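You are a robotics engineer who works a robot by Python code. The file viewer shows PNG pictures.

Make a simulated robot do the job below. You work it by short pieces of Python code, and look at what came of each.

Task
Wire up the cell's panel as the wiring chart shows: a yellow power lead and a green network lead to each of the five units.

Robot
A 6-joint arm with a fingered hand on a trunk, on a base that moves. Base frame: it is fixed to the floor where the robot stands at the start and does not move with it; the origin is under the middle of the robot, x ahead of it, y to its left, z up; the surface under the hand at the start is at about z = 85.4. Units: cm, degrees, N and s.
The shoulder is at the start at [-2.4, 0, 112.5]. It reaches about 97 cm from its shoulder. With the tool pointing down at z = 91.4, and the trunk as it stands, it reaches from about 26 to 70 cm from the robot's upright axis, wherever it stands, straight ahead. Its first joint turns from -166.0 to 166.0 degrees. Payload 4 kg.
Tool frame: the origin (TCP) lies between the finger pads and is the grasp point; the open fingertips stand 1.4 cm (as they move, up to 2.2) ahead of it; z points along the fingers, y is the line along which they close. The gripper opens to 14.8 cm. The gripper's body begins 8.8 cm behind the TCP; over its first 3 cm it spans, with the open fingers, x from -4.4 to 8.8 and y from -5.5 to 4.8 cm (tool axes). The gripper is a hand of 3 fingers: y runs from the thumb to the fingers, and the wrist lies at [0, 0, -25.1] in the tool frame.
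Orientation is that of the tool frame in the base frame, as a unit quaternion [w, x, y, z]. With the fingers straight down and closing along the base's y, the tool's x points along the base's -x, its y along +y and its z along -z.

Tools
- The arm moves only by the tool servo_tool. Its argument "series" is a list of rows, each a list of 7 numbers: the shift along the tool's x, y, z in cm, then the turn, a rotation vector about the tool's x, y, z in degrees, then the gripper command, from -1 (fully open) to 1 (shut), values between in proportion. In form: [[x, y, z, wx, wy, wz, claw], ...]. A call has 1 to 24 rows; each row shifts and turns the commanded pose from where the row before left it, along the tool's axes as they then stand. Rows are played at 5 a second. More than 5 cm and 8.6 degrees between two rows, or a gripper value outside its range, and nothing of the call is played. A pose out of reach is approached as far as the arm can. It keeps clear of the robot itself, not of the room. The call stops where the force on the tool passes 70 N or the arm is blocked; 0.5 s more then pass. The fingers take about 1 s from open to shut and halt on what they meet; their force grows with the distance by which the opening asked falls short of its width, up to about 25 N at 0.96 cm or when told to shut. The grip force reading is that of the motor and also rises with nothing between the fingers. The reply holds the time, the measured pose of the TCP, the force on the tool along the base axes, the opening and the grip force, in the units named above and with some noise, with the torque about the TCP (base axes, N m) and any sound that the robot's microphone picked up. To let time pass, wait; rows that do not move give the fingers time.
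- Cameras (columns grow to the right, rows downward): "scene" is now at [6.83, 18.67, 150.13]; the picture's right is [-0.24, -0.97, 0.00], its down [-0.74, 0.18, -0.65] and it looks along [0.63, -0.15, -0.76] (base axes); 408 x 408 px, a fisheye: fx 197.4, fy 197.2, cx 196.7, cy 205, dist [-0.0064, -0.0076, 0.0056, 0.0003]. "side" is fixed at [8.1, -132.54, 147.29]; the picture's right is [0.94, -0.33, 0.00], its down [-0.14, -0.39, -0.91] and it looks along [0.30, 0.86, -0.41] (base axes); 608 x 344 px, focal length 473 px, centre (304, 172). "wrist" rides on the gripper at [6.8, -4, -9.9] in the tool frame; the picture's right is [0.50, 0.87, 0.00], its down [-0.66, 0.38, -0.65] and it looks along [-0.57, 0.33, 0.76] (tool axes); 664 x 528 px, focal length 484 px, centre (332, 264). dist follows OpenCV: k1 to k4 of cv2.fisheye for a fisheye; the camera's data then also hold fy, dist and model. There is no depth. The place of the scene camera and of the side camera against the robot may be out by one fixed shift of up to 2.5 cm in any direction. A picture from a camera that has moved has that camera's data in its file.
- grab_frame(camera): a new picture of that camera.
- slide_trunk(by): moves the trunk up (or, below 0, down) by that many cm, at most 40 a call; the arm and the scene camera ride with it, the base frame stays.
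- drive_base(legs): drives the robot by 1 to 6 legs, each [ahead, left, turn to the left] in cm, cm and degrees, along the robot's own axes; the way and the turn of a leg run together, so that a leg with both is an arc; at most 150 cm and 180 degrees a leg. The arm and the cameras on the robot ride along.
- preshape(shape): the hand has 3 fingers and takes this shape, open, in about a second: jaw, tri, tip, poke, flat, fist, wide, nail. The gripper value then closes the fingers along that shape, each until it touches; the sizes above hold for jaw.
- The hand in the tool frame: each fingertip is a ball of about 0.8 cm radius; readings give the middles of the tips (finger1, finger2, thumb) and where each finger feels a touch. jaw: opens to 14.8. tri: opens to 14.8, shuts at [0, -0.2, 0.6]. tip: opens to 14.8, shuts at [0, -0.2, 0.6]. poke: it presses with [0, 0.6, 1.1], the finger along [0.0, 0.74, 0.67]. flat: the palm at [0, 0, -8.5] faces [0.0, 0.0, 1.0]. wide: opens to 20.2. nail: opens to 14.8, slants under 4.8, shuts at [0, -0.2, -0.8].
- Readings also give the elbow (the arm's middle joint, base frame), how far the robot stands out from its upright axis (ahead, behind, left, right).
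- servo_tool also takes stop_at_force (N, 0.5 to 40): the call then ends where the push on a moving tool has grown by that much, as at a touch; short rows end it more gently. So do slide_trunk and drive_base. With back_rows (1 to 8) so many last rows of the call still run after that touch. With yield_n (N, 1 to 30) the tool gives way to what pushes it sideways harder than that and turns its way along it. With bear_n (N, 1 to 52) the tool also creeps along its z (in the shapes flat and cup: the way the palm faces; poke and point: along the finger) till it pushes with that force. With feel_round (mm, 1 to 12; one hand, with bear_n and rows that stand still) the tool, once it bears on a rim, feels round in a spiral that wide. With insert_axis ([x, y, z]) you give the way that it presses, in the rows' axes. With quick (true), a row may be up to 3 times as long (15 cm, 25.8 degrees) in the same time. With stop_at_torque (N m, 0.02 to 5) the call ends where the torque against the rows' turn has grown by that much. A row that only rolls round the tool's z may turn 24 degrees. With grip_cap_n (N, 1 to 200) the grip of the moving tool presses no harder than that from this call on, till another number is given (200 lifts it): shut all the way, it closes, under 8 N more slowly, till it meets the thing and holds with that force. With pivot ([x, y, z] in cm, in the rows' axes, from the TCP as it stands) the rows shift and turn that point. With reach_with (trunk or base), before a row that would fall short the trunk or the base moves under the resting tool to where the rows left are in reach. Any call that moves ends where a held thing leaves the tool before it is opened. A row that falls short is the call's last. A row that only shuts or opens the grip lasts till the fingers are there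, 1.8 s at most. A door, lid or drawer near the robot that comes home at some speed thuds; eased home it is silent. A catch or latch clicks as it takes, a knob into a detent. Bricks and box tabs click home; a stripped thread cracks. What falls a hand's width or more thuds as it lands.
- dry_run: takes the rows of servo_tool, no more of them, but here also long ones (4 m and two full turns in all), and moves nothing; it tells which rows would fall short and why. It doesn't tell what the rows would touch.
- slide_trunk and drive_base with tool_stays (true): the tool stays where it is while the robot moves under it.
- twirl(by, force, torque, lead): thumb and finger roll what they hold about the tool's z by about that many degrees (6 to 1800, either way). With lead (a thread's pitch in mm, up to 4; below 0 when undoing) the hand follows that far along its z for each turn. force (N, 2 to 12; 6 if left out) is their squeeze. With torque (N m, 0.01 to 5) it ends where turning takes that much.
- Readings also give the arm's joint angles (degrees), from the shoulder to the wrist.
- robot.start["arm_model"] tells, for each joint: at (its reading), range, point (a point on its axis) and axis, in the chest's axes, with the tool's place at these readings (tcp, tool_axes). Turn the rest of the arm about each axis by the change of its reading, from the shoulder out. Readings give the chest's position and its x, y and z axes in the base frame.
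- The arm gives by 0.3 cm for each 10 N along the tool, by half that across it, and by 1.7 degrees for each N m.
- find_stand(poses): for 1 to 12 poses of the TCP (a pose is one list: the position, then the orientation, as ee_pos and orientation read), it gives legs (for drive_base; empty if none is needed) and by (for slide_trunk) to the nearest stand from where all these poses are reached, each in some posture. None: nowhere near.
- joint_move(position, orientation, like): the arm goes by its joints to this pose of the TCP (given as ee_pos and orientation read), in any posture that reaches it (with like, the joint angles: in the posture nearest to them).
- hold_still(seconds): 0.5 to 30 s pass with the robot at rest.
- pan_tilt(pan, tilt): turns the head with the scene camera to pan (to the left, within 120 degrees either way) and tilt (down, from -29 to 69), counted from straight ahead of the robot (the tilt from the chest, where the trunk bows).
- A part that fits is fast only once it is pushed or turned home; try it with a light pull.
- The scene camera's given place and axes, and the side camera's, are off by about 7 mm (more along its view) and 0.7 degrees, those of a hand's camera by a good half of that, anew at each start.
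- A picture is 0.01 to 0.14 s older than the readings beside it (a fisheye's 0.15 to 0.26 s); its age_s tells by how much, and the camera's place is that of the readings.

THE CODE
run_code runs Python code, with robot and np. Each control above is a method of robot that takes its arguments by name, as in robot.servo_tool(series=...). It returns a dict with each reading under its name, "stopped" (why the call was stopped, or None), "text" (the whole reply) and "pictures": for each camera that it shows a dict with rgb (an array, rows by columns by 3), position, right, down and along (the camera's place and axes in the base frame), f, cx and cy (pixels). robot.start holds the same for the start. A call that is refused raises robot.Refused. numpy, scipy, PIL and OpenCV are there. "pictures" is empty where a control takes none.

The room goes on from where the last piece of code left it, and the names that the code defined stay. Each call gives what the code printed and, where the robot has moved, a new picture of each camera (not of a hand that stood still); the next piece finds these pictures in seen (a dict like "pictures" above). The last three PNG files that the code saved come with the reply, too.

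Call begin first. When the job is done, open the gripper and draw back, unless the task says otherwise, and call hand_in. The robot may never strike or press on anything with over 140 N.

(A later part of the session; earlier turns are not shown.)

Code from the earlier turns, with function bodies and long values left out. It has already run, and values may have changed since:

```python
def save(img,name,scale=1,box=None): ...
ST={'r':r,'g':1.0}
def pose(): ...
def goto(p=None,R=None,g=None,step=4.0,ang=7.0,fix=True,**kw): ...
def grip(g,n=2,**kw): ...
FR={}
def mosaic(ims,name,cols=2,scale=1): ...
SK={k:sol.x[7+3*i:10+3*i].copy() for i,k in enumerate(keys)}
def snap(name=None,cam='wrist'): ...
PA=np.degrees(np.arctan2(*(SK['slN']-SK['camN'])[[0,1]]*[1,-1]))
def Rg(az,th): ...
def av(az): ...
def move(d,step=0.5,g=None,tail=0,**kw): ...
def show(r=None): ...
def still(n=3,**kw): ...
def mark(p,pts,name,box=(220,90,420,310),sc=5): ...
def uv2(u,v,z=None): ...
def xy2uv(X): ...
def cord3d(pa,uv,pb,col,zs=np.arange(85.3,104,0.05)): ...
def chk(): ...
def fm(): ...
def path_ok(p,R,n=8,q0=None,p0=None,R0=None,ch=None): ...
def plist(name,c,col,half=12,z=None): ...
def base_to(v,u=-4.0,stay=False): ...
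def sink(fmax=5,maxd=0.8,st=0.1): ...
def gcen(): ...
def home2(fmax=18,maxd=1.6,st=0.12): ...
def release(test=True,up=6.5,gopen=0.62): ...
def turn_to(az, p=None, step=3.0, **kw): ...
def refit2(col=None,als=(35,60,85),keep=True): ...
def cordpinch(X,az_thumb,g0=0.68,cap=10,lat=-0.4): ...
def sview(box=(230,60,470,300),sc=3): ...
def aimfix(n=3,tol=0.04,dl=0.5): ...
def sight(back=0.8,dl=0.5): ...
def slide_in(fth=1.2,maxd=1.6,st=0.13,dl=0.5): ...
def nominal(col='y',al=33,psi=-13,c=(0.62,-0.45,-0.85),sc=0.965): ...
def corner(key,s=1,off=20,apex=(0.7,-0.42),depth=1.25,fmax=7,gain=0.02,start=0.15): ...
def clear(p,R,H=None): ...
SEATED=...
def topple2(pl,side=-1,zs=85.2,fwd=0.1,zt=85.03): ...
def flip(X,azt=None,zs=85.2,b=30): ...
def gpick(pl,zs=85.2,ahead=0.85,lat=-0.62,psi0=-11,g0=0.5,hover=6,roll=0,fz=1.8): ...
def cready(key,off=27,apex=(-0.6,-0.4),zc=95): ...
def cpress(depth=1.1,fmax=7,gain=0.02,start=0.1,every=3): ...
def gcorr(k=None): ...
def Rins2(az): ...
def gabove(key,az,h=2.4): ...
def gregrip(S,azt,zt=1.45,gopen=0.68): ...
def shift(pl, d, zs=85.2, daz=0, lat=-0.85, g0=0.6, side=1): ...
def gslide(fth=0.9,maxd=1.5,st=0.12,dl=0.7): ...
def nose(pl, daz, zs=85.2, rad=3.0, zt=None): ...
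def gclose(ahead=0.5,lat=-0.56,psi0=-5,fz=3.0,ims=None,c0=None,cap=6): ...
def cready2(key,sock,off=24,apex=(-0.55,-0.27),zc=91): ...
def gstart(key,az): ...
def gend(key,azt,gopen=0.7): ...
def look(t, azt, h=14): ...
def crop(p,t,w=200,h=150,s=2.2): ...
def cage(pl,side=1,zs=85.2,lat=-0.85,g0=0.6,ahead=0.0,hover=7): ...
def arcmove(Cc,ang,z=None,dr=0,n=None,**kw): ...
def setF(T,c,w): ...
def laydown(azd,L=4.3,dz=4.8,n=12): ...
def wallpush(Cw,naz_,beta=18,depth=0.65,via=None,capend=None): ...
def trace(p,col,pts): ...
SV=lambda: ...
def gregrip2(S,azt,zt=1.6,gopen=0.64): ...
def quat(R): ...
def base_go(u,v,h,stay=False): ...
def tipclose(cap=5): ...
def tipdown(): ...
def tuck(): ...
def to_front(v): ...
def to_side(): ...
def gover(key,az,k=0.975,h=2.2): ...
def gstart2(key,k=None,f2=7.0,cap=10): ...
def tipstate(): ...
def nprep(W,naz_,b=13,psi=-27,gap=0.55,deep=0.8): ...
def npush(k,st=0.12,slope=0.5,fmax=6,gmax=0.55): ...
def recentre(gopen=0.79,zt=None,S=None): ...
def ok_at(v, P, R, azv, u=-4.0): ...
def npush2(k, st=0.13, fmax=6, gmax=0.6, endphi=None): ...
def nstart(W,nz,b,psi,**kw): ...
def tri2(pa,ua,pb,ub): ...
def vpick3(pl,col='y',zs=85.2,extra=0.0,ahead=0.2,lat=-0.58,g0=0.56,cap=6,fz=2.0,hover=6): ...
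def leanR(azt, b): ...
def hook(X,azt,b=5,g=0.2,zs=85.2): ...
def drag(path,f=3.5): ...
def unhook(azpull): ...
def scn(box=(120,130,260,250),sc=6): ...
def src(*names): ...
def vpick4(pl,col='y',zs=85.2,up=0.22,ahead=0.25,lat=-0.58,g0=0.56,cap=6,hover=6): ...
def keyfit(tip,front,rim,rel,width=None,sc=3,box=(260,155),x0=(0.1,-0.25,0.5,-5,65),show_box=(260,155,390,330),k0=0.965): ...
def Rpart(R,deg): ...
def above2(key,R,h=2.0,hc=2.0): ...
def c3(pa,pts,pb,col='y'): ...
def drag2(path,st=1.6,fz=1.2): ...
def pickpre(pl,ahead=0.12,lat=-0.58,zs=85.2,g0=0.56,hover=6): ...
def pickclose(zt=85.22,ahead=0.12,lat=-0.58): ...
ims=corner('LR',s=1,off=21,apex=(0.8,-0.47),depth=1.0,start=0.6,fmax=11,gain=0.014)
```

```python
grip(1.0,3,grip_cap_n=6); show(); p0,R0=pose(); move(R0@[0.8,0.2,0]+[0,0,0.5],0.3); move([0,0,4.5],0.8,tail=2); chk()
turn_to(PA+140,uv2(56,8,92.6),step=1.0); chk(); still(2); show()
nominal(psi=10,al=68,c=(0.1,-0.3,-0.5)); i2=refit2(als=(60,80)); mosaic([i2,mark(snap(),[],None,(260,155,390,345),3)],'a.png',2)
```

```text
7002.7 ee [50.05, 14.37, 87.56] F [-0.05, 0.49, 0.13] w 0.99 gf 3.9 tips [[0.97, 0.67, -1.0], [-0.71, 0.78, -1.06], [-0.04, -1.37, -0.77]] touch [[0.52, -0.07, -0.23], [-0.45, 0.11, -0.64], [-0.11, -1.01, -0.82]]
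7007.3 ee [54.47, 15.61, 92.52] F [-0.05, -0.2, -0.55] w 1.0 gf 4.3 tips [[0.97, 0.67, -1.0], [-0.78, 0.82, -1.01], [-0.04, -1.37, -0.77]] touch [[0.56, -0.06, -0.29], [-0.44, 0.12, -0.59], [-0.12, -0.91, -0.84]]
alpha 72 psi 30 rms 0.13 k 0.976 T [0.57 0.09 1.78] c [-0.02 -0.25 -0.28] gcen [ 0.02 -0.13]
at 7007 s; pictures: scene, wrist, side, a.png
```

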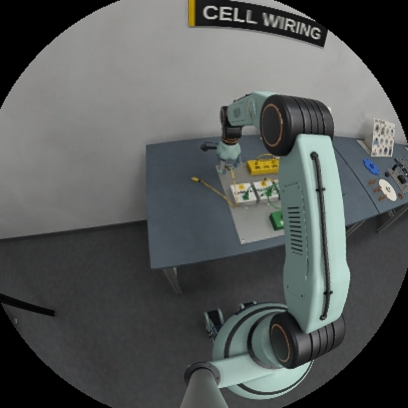

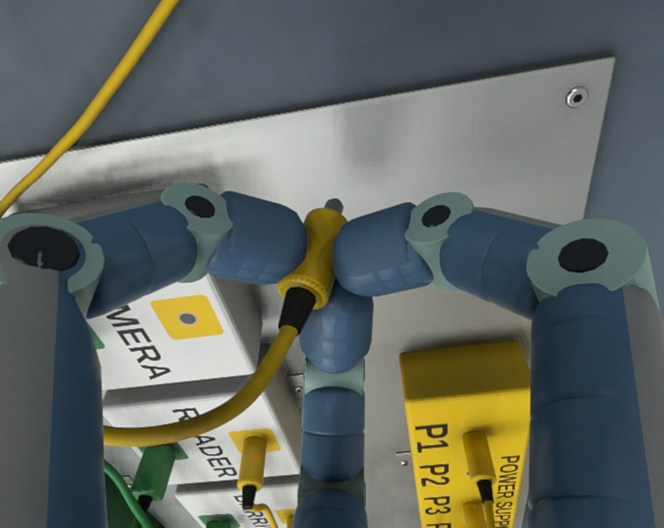

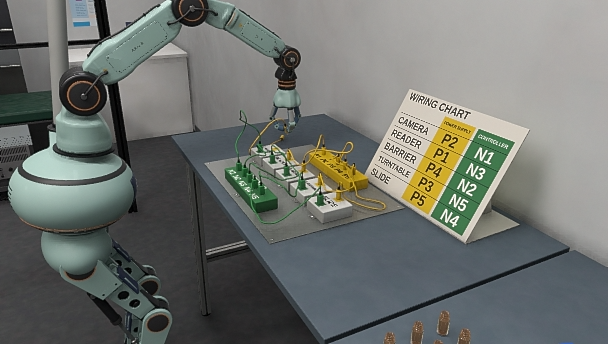

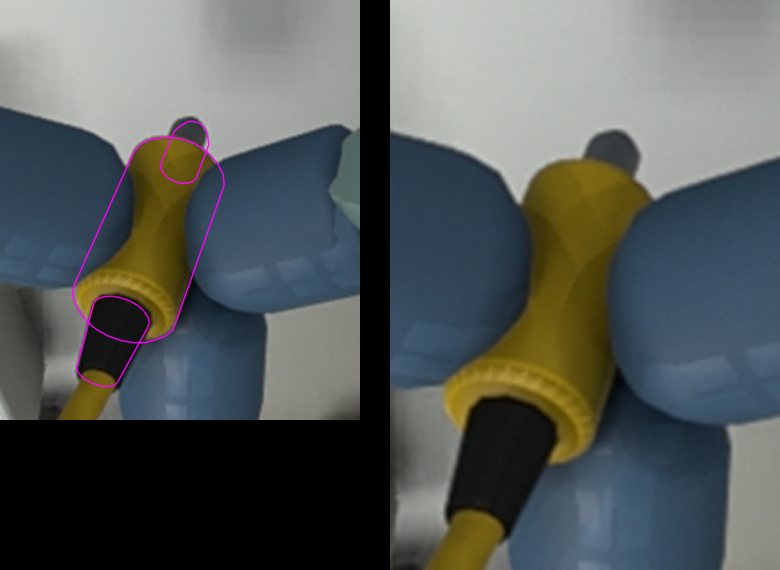

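```python
turn_to(PA+105,uv2(62,9,95),step=1.2); chk()
base_to(-3,u=-1.8,stay=True); chk()
for az,P in((80,(64,1,100)),(62,(64,-13,101))):
    print(path_ok(uv2(*P),Rg(PA+az,0))[0]); r=turn_to(PA+az,uv2(*P),step=1.2,stop_at_force=3); chk()
base_to(-11,u=-1.8,stay=True); chk(); show()
save(sview((180,60,420,230),4),'b.png'); save(scn((90,110,270,260),5),'c.png')
```

```text
base None [-1.31 -3.42] 7.7 [60.35, 17.02, 95.09]
38.09485029296425
35.020816827200576
goto err 0.3959601647450946 0.25876857141949533
base None [ -2.03 -10.84] 7.7 [65.3, -4.41, 101.27]
7025.1 ee [65.3, -4.41, 101.27] F [0.1, -0.3, -0.6] w 0.95 gf 4.0 tips [[0.91, 0.7, -0.86], [-0.7, 0.84, -1.05], [-0.04, -1.37, -0.77]] touch [[0.54, 0.11, -0.41], [-0.45, 0.29, -0.73], [0.03, -0.97, -0.71]]
at 7025 s; pictures: scene, wrist, side, b.png, c.png
```

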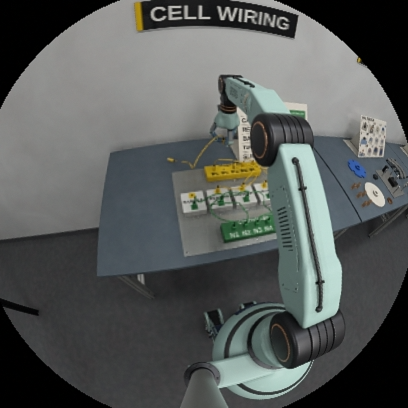

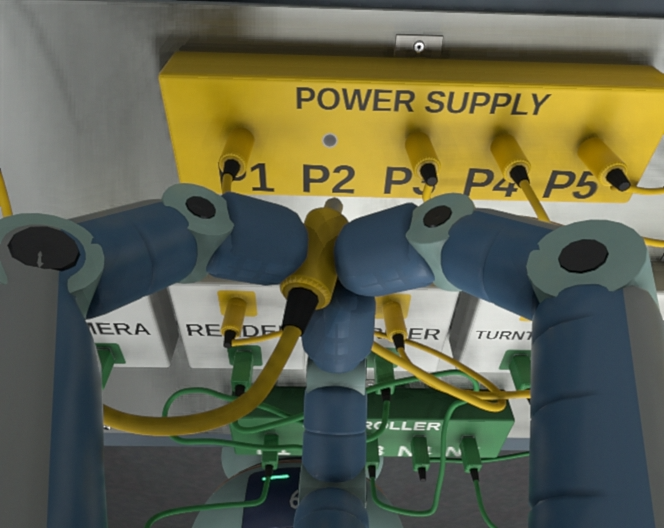

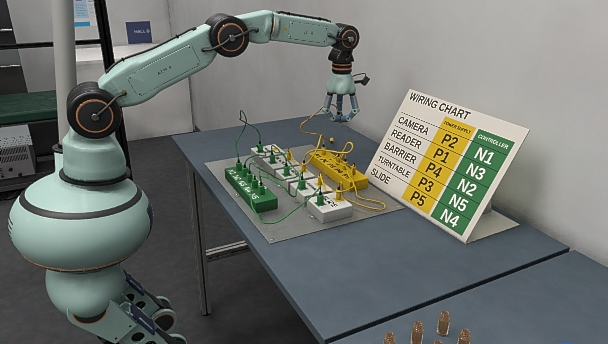

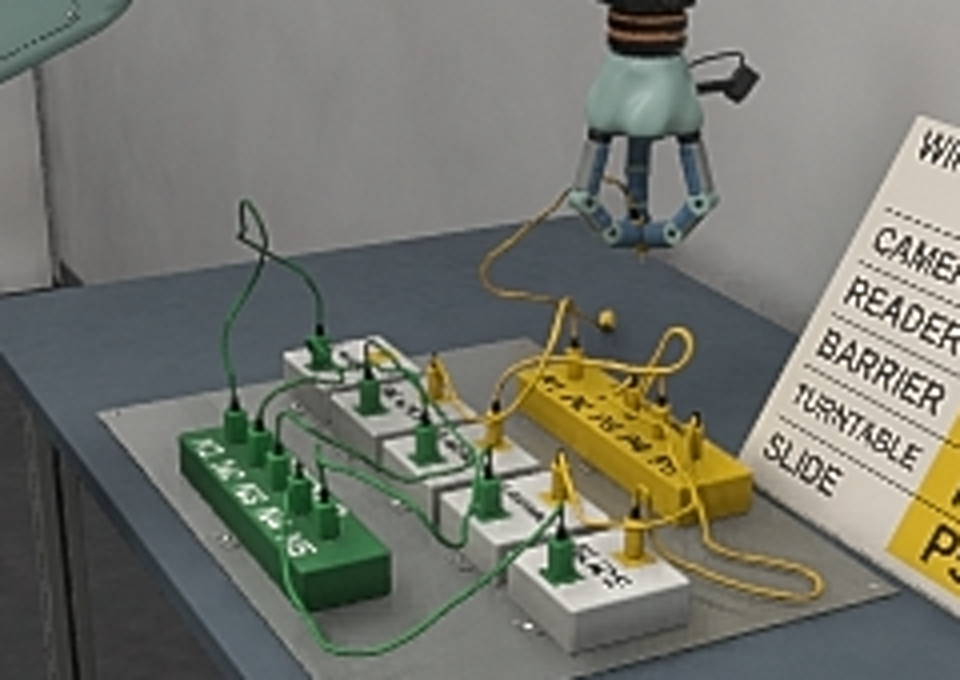

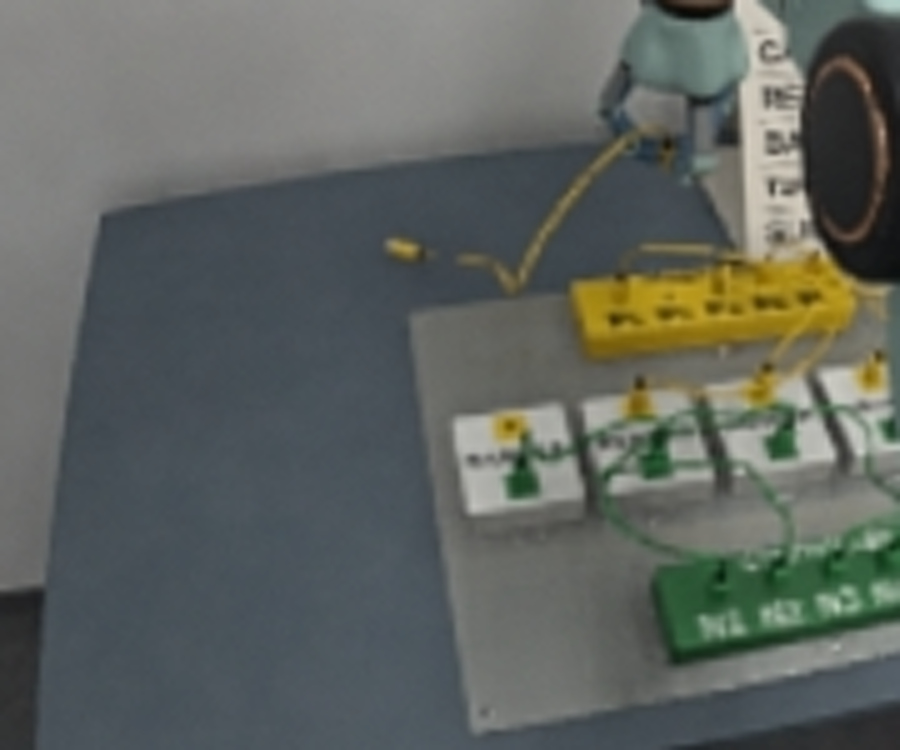

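```python
i0=refit2(als=(72,)); save(i0,'a.png')
for d in(8,12,16):
    R=Rpart(Rg(PA+61,0),d); p=SK['P2']+[0,0,1.8]-R@ST['T']; print(d,path_ok(p,R)[0],clear(p,R),clear(p-[0,0,2.7],R))
r=goto(uv2(63.3,-13.5,94.2),Rg(PA+61,0),step=0.7,stop_at_force=2.5); chk(); print(still(3)); show()
save(sview((250,90,420,220),6),'b.png')
```

```text
alpha 76 psi 35 rms 0.05 k 1.002 T [0.47 0.07 1.93] c [ 0.02 -0.24 -0.24] gcen [ 0.03 -0.15]
8 36.82341146453754 (np.float64(1.3204490904671005), 'P3_3') (np.float64(0.13114423967272137), 'P3_4')
12 36.24579717106981 (np.float64(1.1053412734578982), 'P3_3') (np.float64(0.08404325207552121), 'P3_3')
16 35.927568492309064 (np.float64(0.9926051652395631), 'P3_3') (np.float64(0.06795690295054246), 'P3_3')
[ 0.02  0.06 -0.06]
7029.3 ee [64.44, -5.2, 94.29] F [0.02, 0.06, -0.06] w 0.94 gf 4.4 tips [[0.89, 0.65, -0.96], [-0.7, 0.68, -0.89], [-0.04, -1.37, -0.77]] touch [[0.58, -0.06, -0.37], [-0.45, 0.15, -0.9], [-0.14, -0.94, -0.72]]
at 7029 s; pictures: scene, wrist, side, a.png, b.png
```

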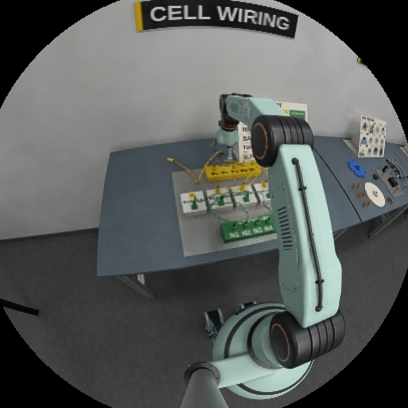

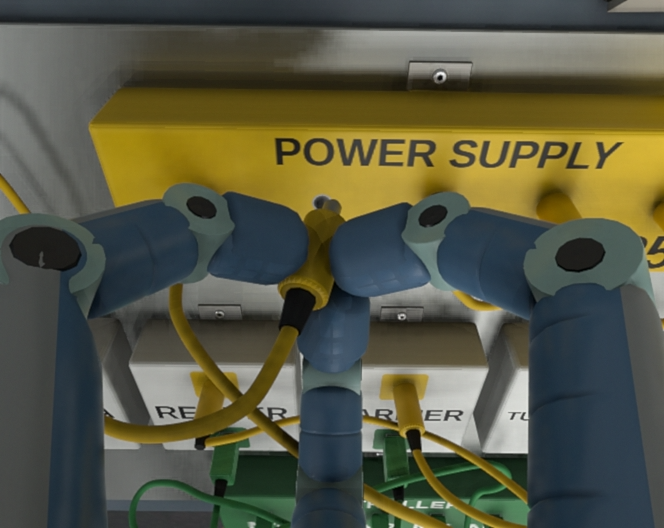

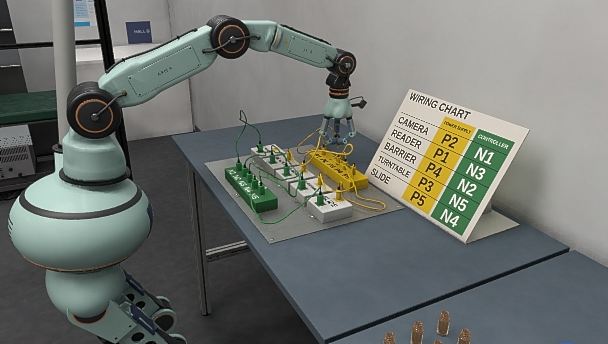

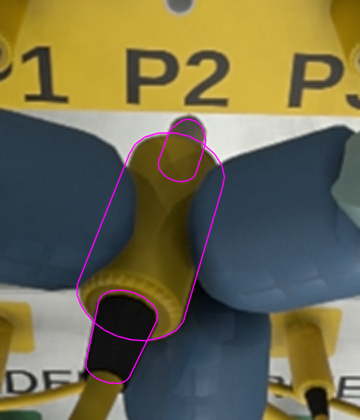

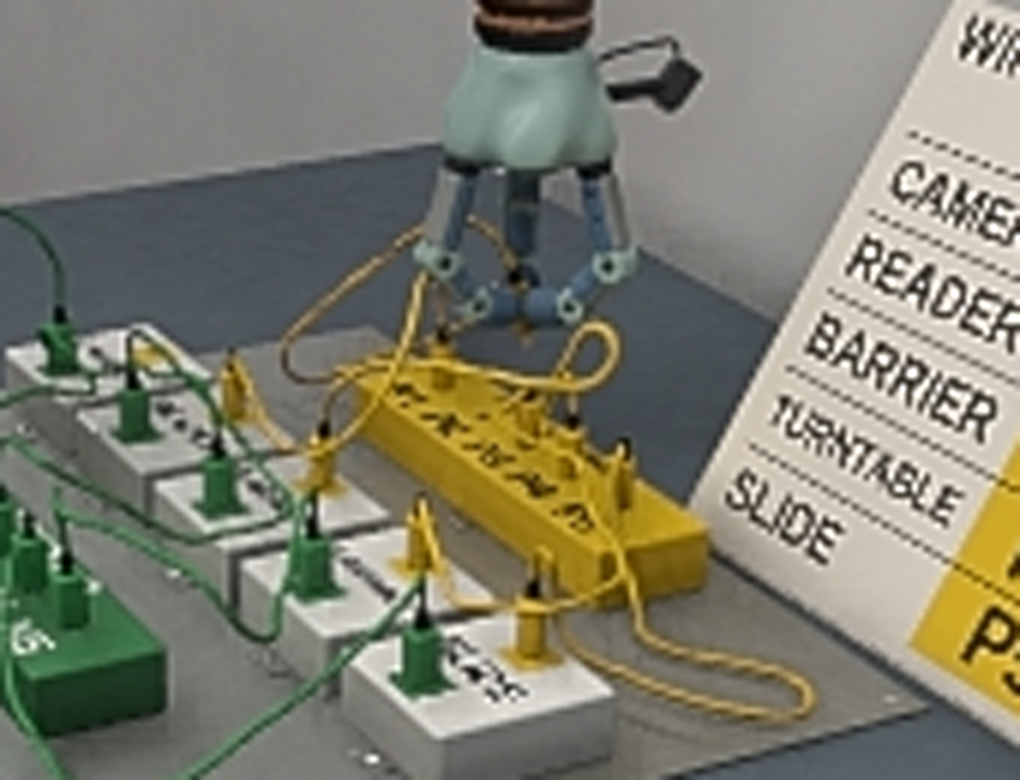

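```python
for az in(61,64,67):
    R=Rpart(Rg(PA+az,0),10); p=SK['P2']+[0,0,1.8]-R@ST['T']; print(az,clear(p-[0,0,2.7],R))
R=Rpart(Rg(PA+65,0),10)
i0=above2('P2',R,h=1.8,hc=2.2); show()
sight(); i1=aimfix(); mosaic([i0,i1],'a.png',2); print(fm())
```

```text
61 (np.float64(0.09601796932214346), 'P3_4')
64 (np.float64(0.22193693355400335), 'P1_21')
67 (np.float64(0.0691455496972253), 'P1_21')
socket off [-0.02 -0.1  -0.  ]
7033.3 ee [62.29, -5.03, 92.56] F [-0.33, -0.03, 0.03] w 0.86 gf 5.0 tips [[0.89, 0.65, -0.96], [-0.7, 0.68, -0.89], [-0.01, -1.31, -0.68]] touch [[0.54, -0.02, -0.42], [-0.48, 0.19, -0.82], [-0.06, -1.01, -0.59]]
aim err [-0.16  0.23] fit 0.16
aim err [-0.08  0.12] fit 0.17
aim err [0.01 0.01] fit 0.17
[ 0.13 -0.05 -0.02]
at 7038 s; pictures: scene, wrist, side, a.png
```

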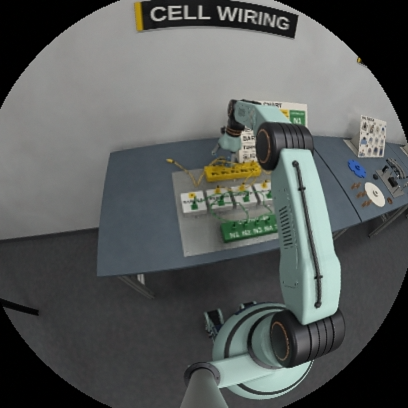

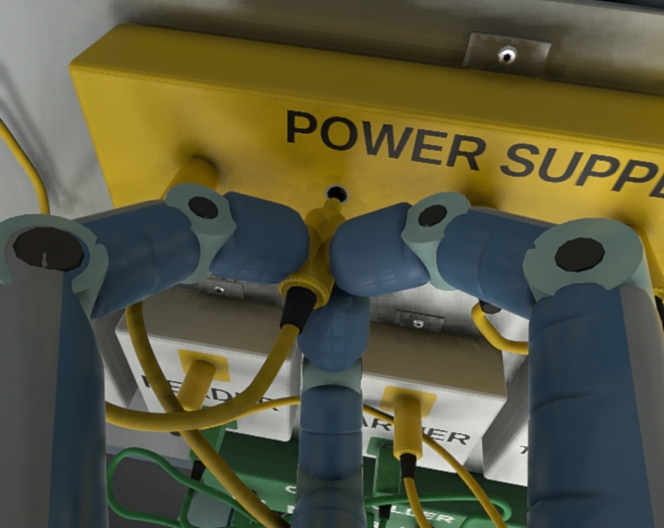

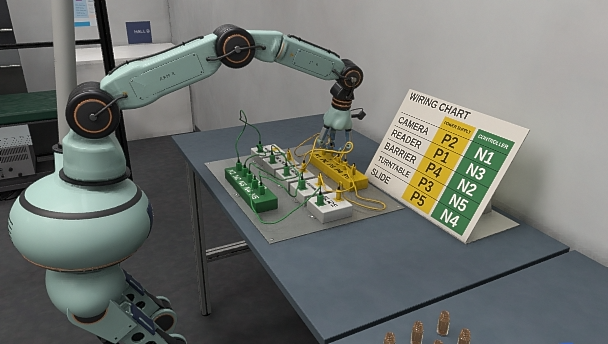

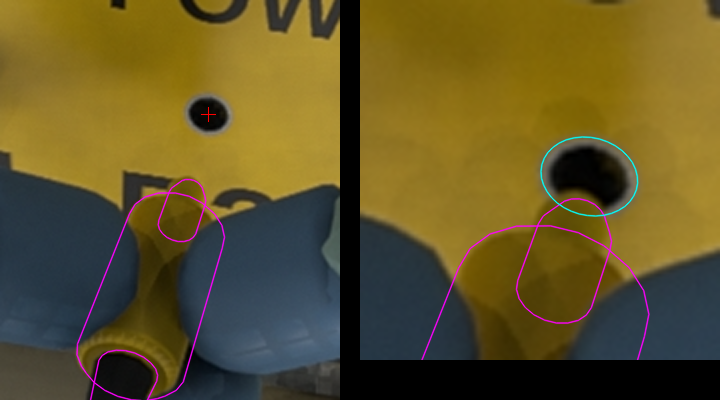

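```python
i0=slide_in(); i1=sink(4,maxd=0.8); mosaic([i0,i1],'a.png',2); print(gcen())
```

```text
0.23 [ 0.3  0.3 -0.1]; 0.19 [ 0.1 -0.1 -0.1]; 0.09 [-0.2  0.5 -0.2]; -0.03 [ 0.5 -0.5  0.5]; -0.09 [ 1.1 -0.4  1.4]
-0.15 [0.9 0.1 2.8]; -0.20 [ 0.5 -1.2  3.3]; -0.39 [ 0.4 -0.7  4.2]
7046.9 ee [62.15, -5.14, 90.34] F [0.36, -0.87, 3.96] w 0.78 gf 6.2 tips [[0.79, 0.49, -1.03], [-0.7, 0.68, -0.89], [-0.01, -1.31, -0.68]] touch [[0.5, 0.04, -0.31], [-0.49, 0.08, -0.67], [-0.13, -1.03, -0.59]]
(array([-0.06, -0.21]), np.float64(1.099462389099134))
at 7047 s; pictures: scene, wrist, side, a.png
```

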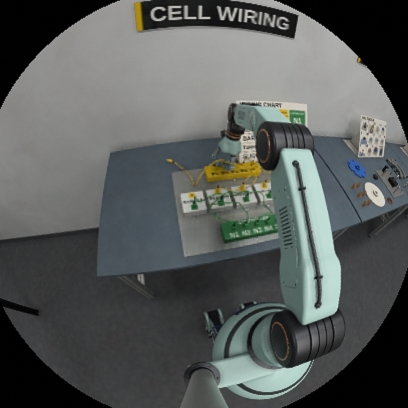

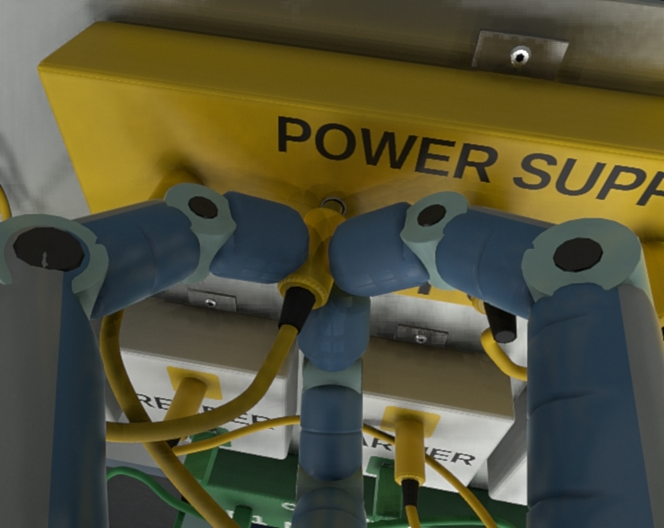

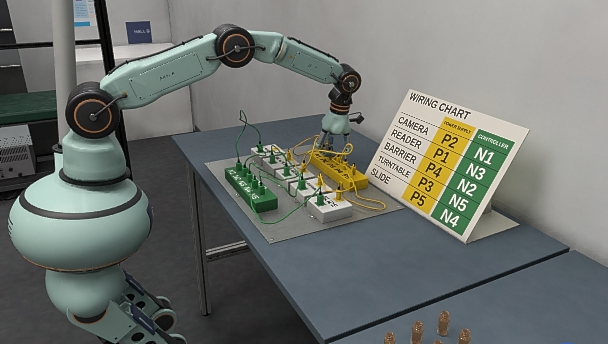

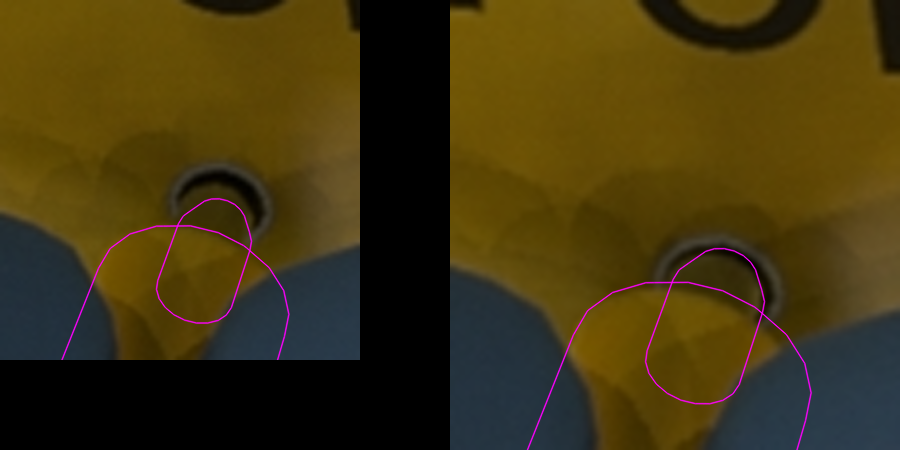

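```python
a=pose()[1]@ST['F']['R'][:,2]; print(a)
move(np.r_[a[:2]*2.2,0],0.1,tail=3); print(fm())
i1=sink(6.5,maxd=0.4)
grip(1.0,3,grip_cap_n=15); show()
h=home2(fmax=16); print(h); save(mark(snap(),[],None,(260,155,390,345),3),'a.png')
```

```text
[ 0.04 -0.06 -1.  ]
[-0.36  0.56  3.32]
-0.27 [0.4 0.4 5.3]; -0.29 [0.4 0.3 6.2]; -0.55 [0.6 0.9 7.7]
7050.7 ee [62.09, -5.22, 90.18] F [0.46, 0.71, 7.44] w 0.82 gf 6.3 tips [[0.82, 0.52, -1.01], [-0.7, 0.68, -0.89], [-0.01, -1.31, -0.68]] touch [[0.41, 0.02, -0.28], [-0.56, 0.05, -0.62], [0.01, -0.99, -0.45]]
7051.6 ee [62.1, -5.21, 90.16] F [0.74, 1.06, 7.25] w 0.8 gf 14.5 tips [[0.82, 0.52, -1.01], [-0.7, 0.68, -0.89], [-0.01, -1.31, -0.68]] touch [[0.5, 0.04, -0.23], [-0.61, 0.12, -0.37], [-0.02, -0.96, -0.1]]
1.38 [0.1 0.8 9.1] d0.0; 1.36 [ 0.2  0.3 10.4] d0.0; 1.45 [-0.9  0.7 11.8] d0.0; 1.45 [-0.8  0.4 11. ] d0.0; 1.25 [ 0.7 -0.2 13.4] d0.0; 1.21 [ 0.4  0.3 14.2] d0.0; 0.85 [ 0.6 -0.3 10.2] d0.0['heard: snap']; 0.87 [ 0.  -0.1 10.8] d0.0; 0.86 [ 0.2 -0.1 14.6] d0.0
7059.7 ee [62.13, -5.31, 89.62] F [0.2, -0.07, 14.57] w 0.89 gf 15.0 tips [[0.86, 0.57, -1.09], [-0.7, 0.68, -0.89], [-0.01, -1.31, -0.68]] touch [[0.48, -0.03, -0.4], [-0.53, 0.02, -0.33], [-0.15, -1.01, -0.29]]
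True
at 7060 s; pictures: scene, wrist, side, a.png
```

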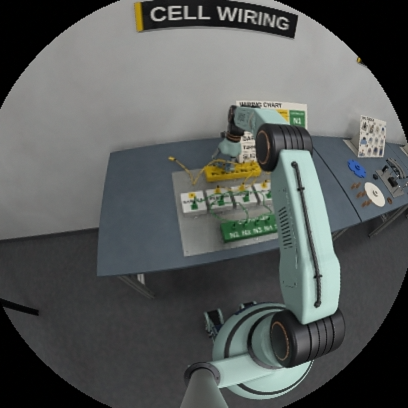

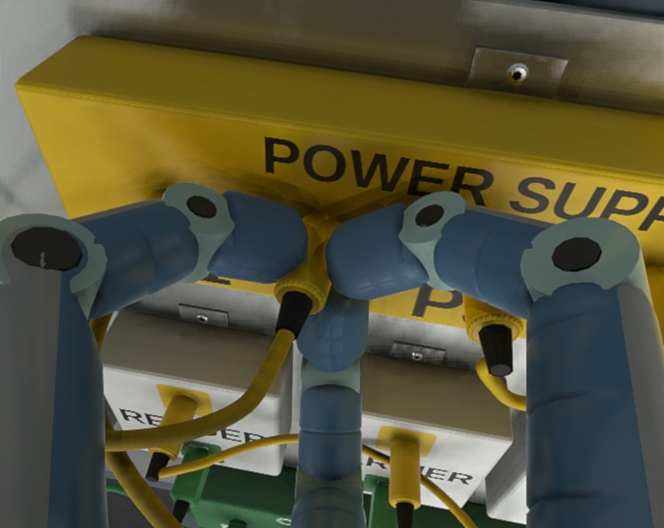

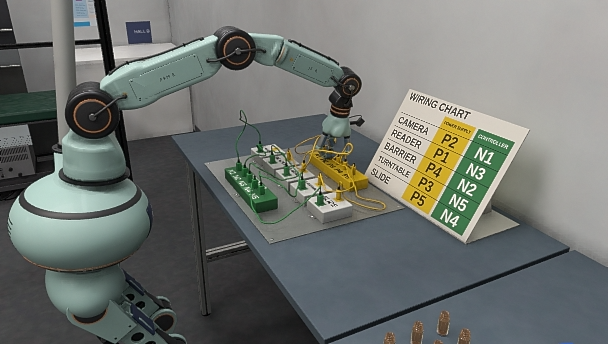

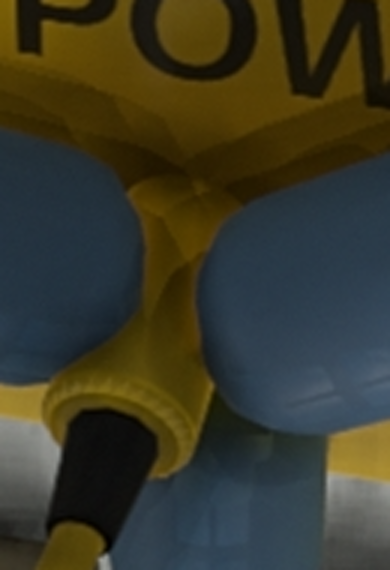

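```python
ok=release(up=4.5,gopen=0.73); print(ok); SEATED.append('P2')
grip(0.5,3); r=goto(pose()[0]+av(PA)*1.0+[0,0,6],Rg(PA+65,0),step=1.0,stop_at_force=2.5); print(r['stopped']); show()
save(sview((200,60,420,220),5),'b.png'); save(scn((90,110,270,260),5),'c.png')
```

```text
pull 0.94 [ 0.23 -0.68 -4.79]
7070.0 ee [62.38, -5.28, 94.17] F [0.1, 0.17, -0.06] w 1.99 gf 0.0 tips [[1.54, 0.92, -0.78], [-1.63, 0.98, -0.84], [0.0, -1.79, -1.0]] touch None
True
None
7074.1 ee [63.14, -5.22, 100.25] F [0.2, -0.2, -0.4] w 3.56 gf 0.1 tips [[2.29, 1.28, -0.82], [-2.28, 1.28, -0.75], [-0.01, -2.68, -0.86]] touch None
at 7074 s; pictures: scene, wrist, side, b.png, c.png
```

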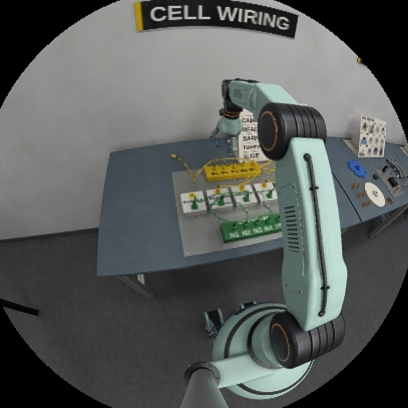

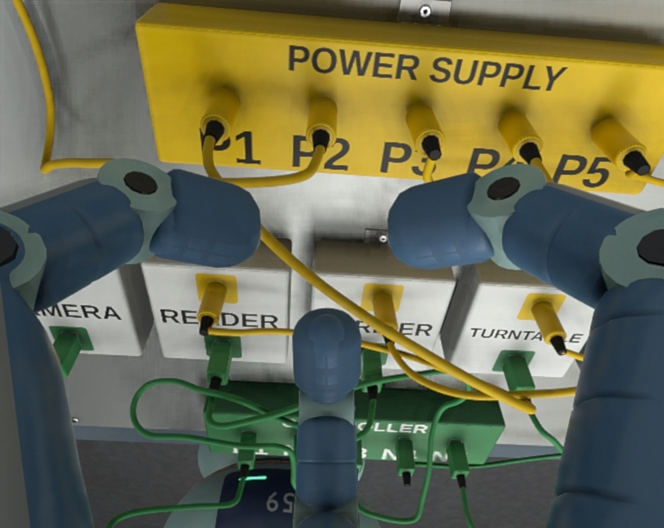

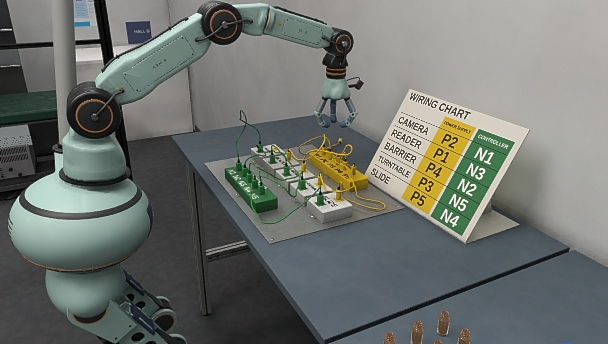

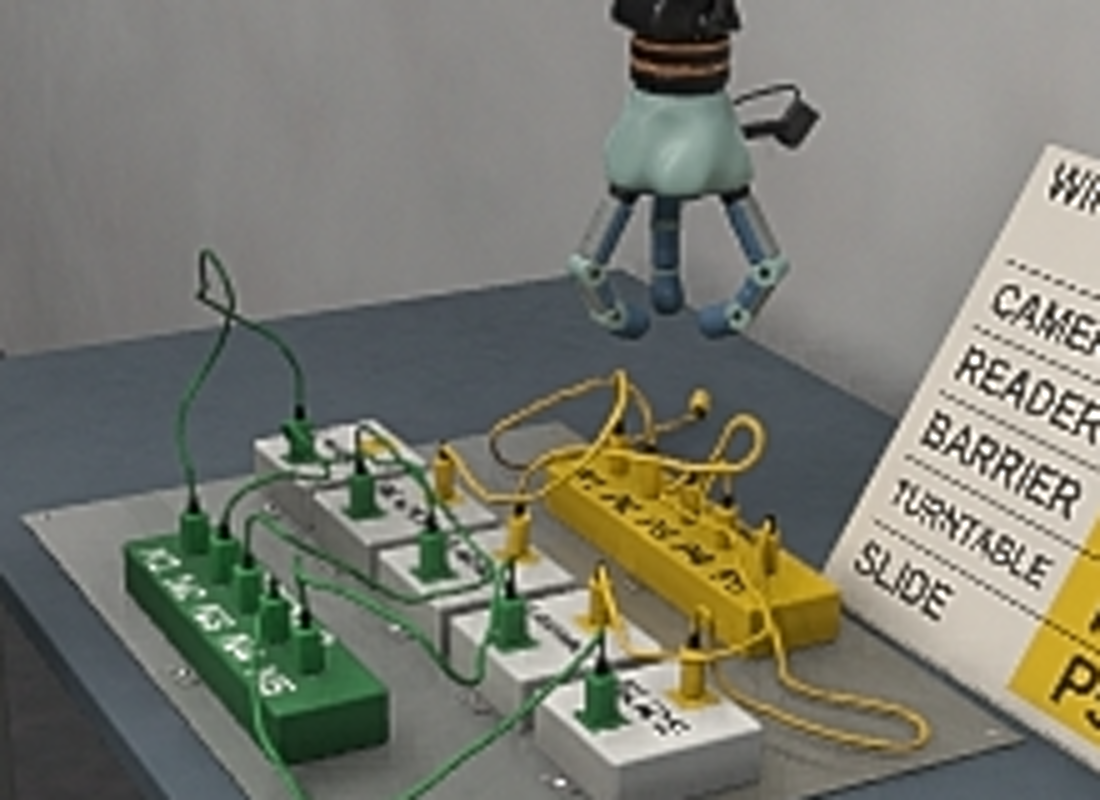

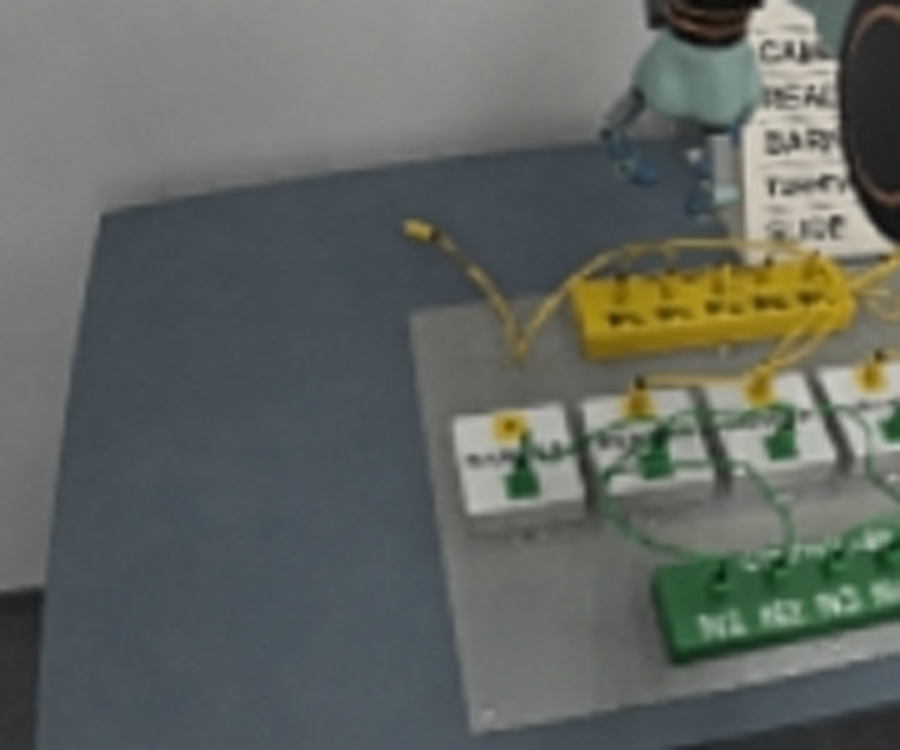

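```python
move([0,0,4],1.5); turn_to(PA+110,uv2(60,4,105),step=2.5)
base_to(8,u=-1.5,stay=True)
pA=look(uv2(64,5,87),PA+150,h=16); FR['A']=pA
pB=look(uv2(66,5,87),PA+225,h=18); FR['B']=pB
mosaic([pA['rgb'],pB['rgb']],'a.png',2)
```

```text
base None [-1.57  8.19] 7.5 [58.76, 11.7, 105.14]
at 7087 s; pictures: scene, wrist, side, a.png
```

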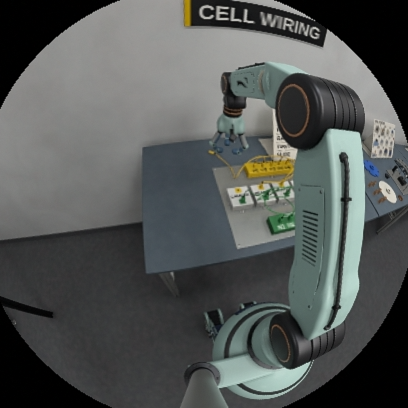

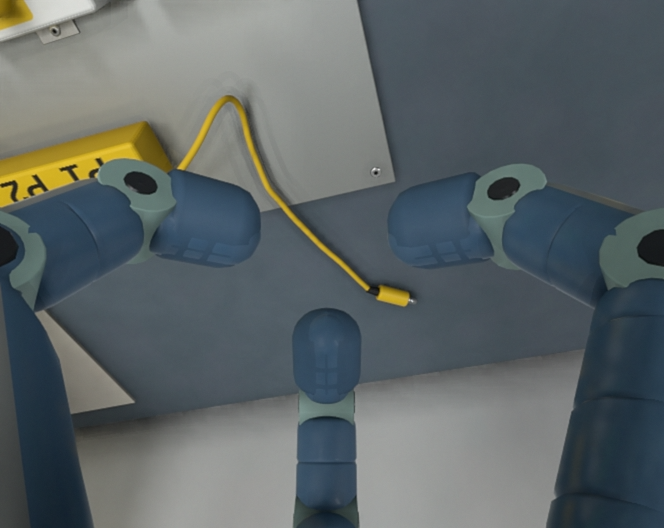

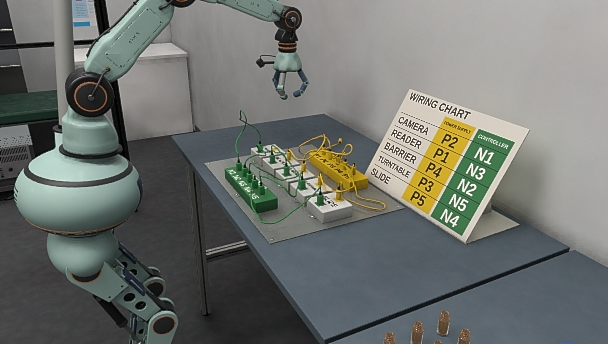

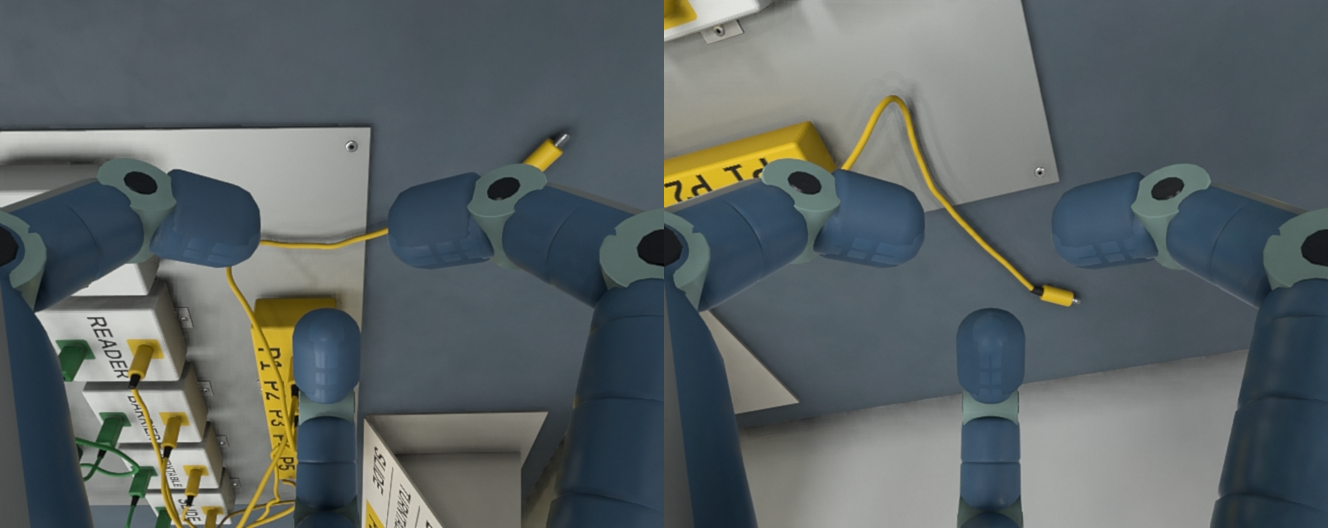

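```python
for uv in trace(pA,'y',[(232,280),(243,300),(265,242),(295,245),(330,245),(355,238),(380,233)]):
    print(np.round(uv),[(np.round(xy2uv(X),1).tolist(),X[2],w) for X,w in cord3d(pA,uv,pB,'y',np.arange(85.3,99,0.05)) if w<2.5])
L=plist('B',uv2(77,8,85.9),'y',half=6)
for u in(64,66,68,70):
    print(u,[round(path_ok(uv2(u,2,87),Rg(PA+a,0))[0]) for a in(200,240,280)])
```

```text
[231. 280.] [([57.0, 0.2], 89.52, np.float64(0.35)), ([57.8, 2.5], 91.97, np.float64(0.45))]
[242. 300.] [([57.8, -0.6], 90.52, np.float64(0.35)), ([58.9, 3.2], 94.25, np.float64(0.4))]
[266. 242.] [([59.2, 0.9], 86.3, np.float64(0.7))]
[295. 245.] [([61.2, 0.7], 86.45, np.float64(0.7))]
[330. 246.] [([63.7, 0.8], 86.62, np.float64(0.95))]
[355. 239.] [([65.5, 1.2], 86.47, np.float64(1.65))]
[379. 232.] [([67.2, 1.8], 86.45, np.float64(2.2))]
  plug [77.    7.02] az 57.9 2.94 1.74
64 [48, 48, 48]
66 [37, 37, 37]
68 [13, 13, 12]
70 [-1, -1, -1]
at 7087 s; pictures: none, as the robot has not moved
```

```python
X=uv2(65.0,1.1,86.5)
turn_to(PA+100,uv2(64,4,99),step=2.5)
ims=cordpinch(X,PA+100,g0=0.66,cap=8); mosaic(ims,'a.png',2)
```

```text
7101.8 ee [64.54, 9.4, 87.11] F [-0.19, -0.21, 0.39] w 2.41 gf 0.1 tips [[1.84, 0.97, 0.58], [-1.82, 1.06, 0.64], [0.03, -2.0, 0.57]] touch None
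at 7102 s; pictures: scene, wrist, side, a.png
```

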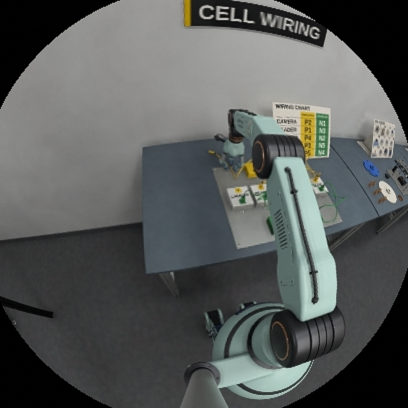

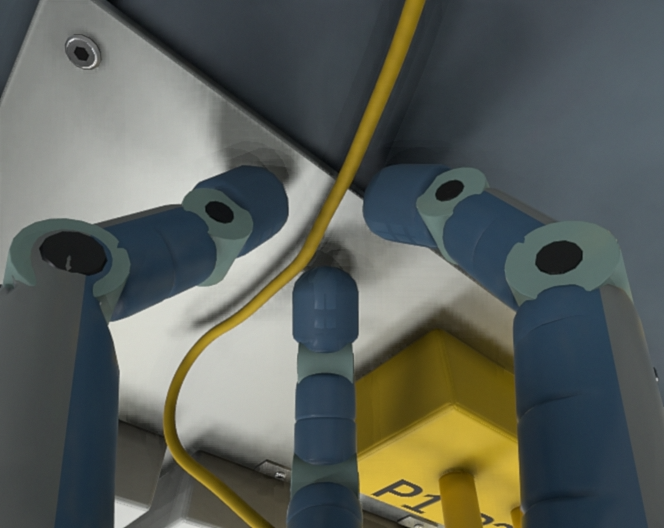

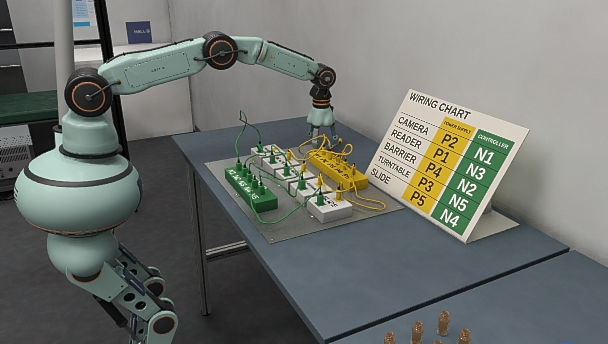

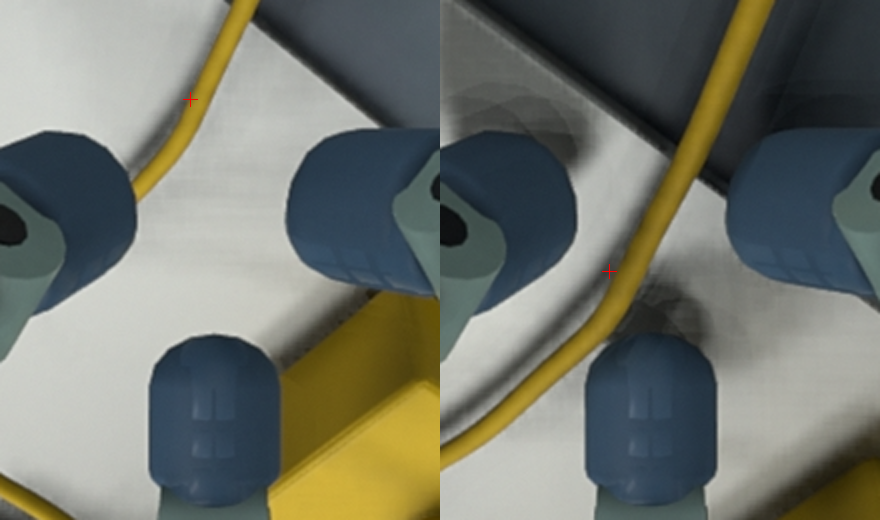

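```python
move([0,0,-0.13],0.13,tail=2); grip(1.0,6,grip_cap_n=8); show(); ims=[snap()['rgb'][:400,130:530]]
move([0,0,1.2],0.4,tail=2); show(); ims.append(snap()['rgb'][:400,130:530]); mosaic(ims,'a.png',2)
```

```text
7104.7 ee [64.52, 9.42, 87.04] F [0.43, 0.14, 2.35] w 0.0 gf 7.7 tips [[0.81, 0.51, 0.75], [-0.63, 0.41, 0.72], [0.03, -0.79, 0.79]] touch [[0.82, 0.38, 1.78], None, None]
7106.1 ee [64.5, 9.27, 88.27] F [-0.29, 0.26, 0.03] w 0.0 gf 8.2 tips [[0.81, 0.51, 0.75], [-0.63, 0.41, 0.72], [-0.02, -0.76, 0.68]] touch None
at 7106 s; pictures: scene, wrist, side, a.png
```

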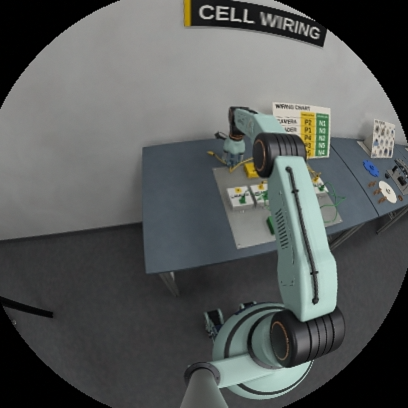

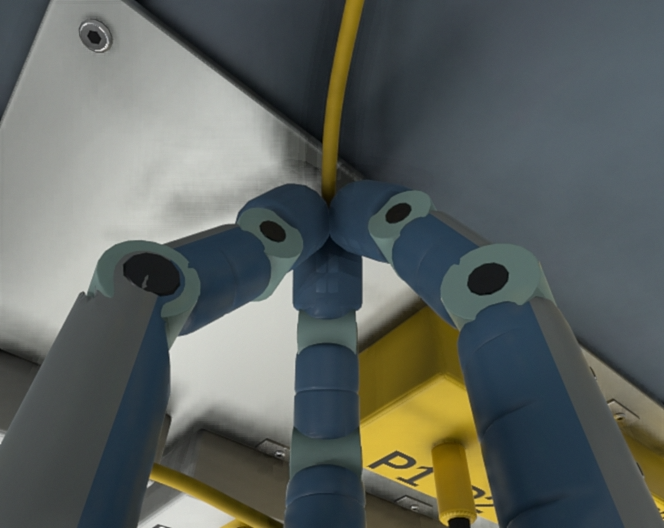

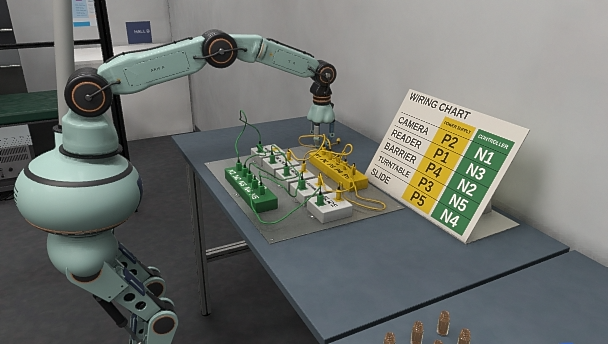

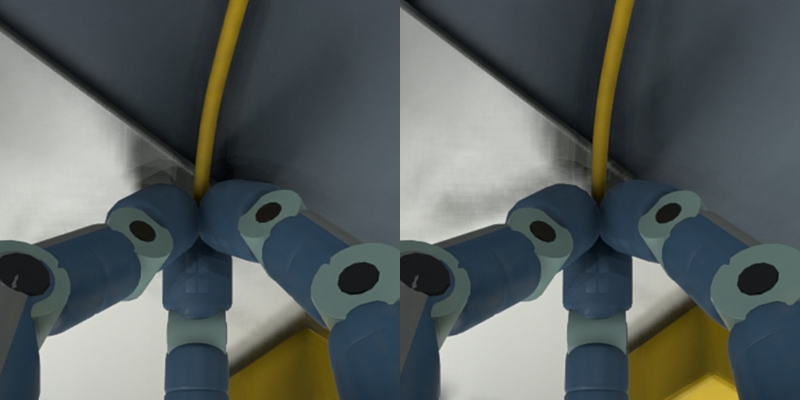

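```python
for u,v,a in((63.5,5.5,130),(60,8.8,165),(56.5,10,195),(54.3,10.2,222)):
    r=goto(uv2(u,v,88.8),Rg(PA+a,0),step=0.8,ang=5,stop_at_force=2.5); print(r['contact_force'],r['gripper_width'] if 'gripper_width' in r else '')
    if r['stopped']: break
show(); save(scn((120,120,290,260),5),'c.png'); save(sview((200,90,400,220),5),'b.png')
```

```text
[0.7, -0.3, 0.9] 
[0.1, -0.2, -0.2] 
[-0.6, -0.6, -0.1] 
[-0.5, -0.1, -0.2] 
7114.9 ee [52.34, 17.33, 88.8] F [-0.5, -0.1, -0.2] w 0.0 gf 8.1 tips [[0.61, 0.61, 0.81], [-0.63, 0.41, 0.72], [-0.02, -0.76, 0.68]] touch None
at 7115 s; pictures: scene, wrist, side, c.png, b.png
```

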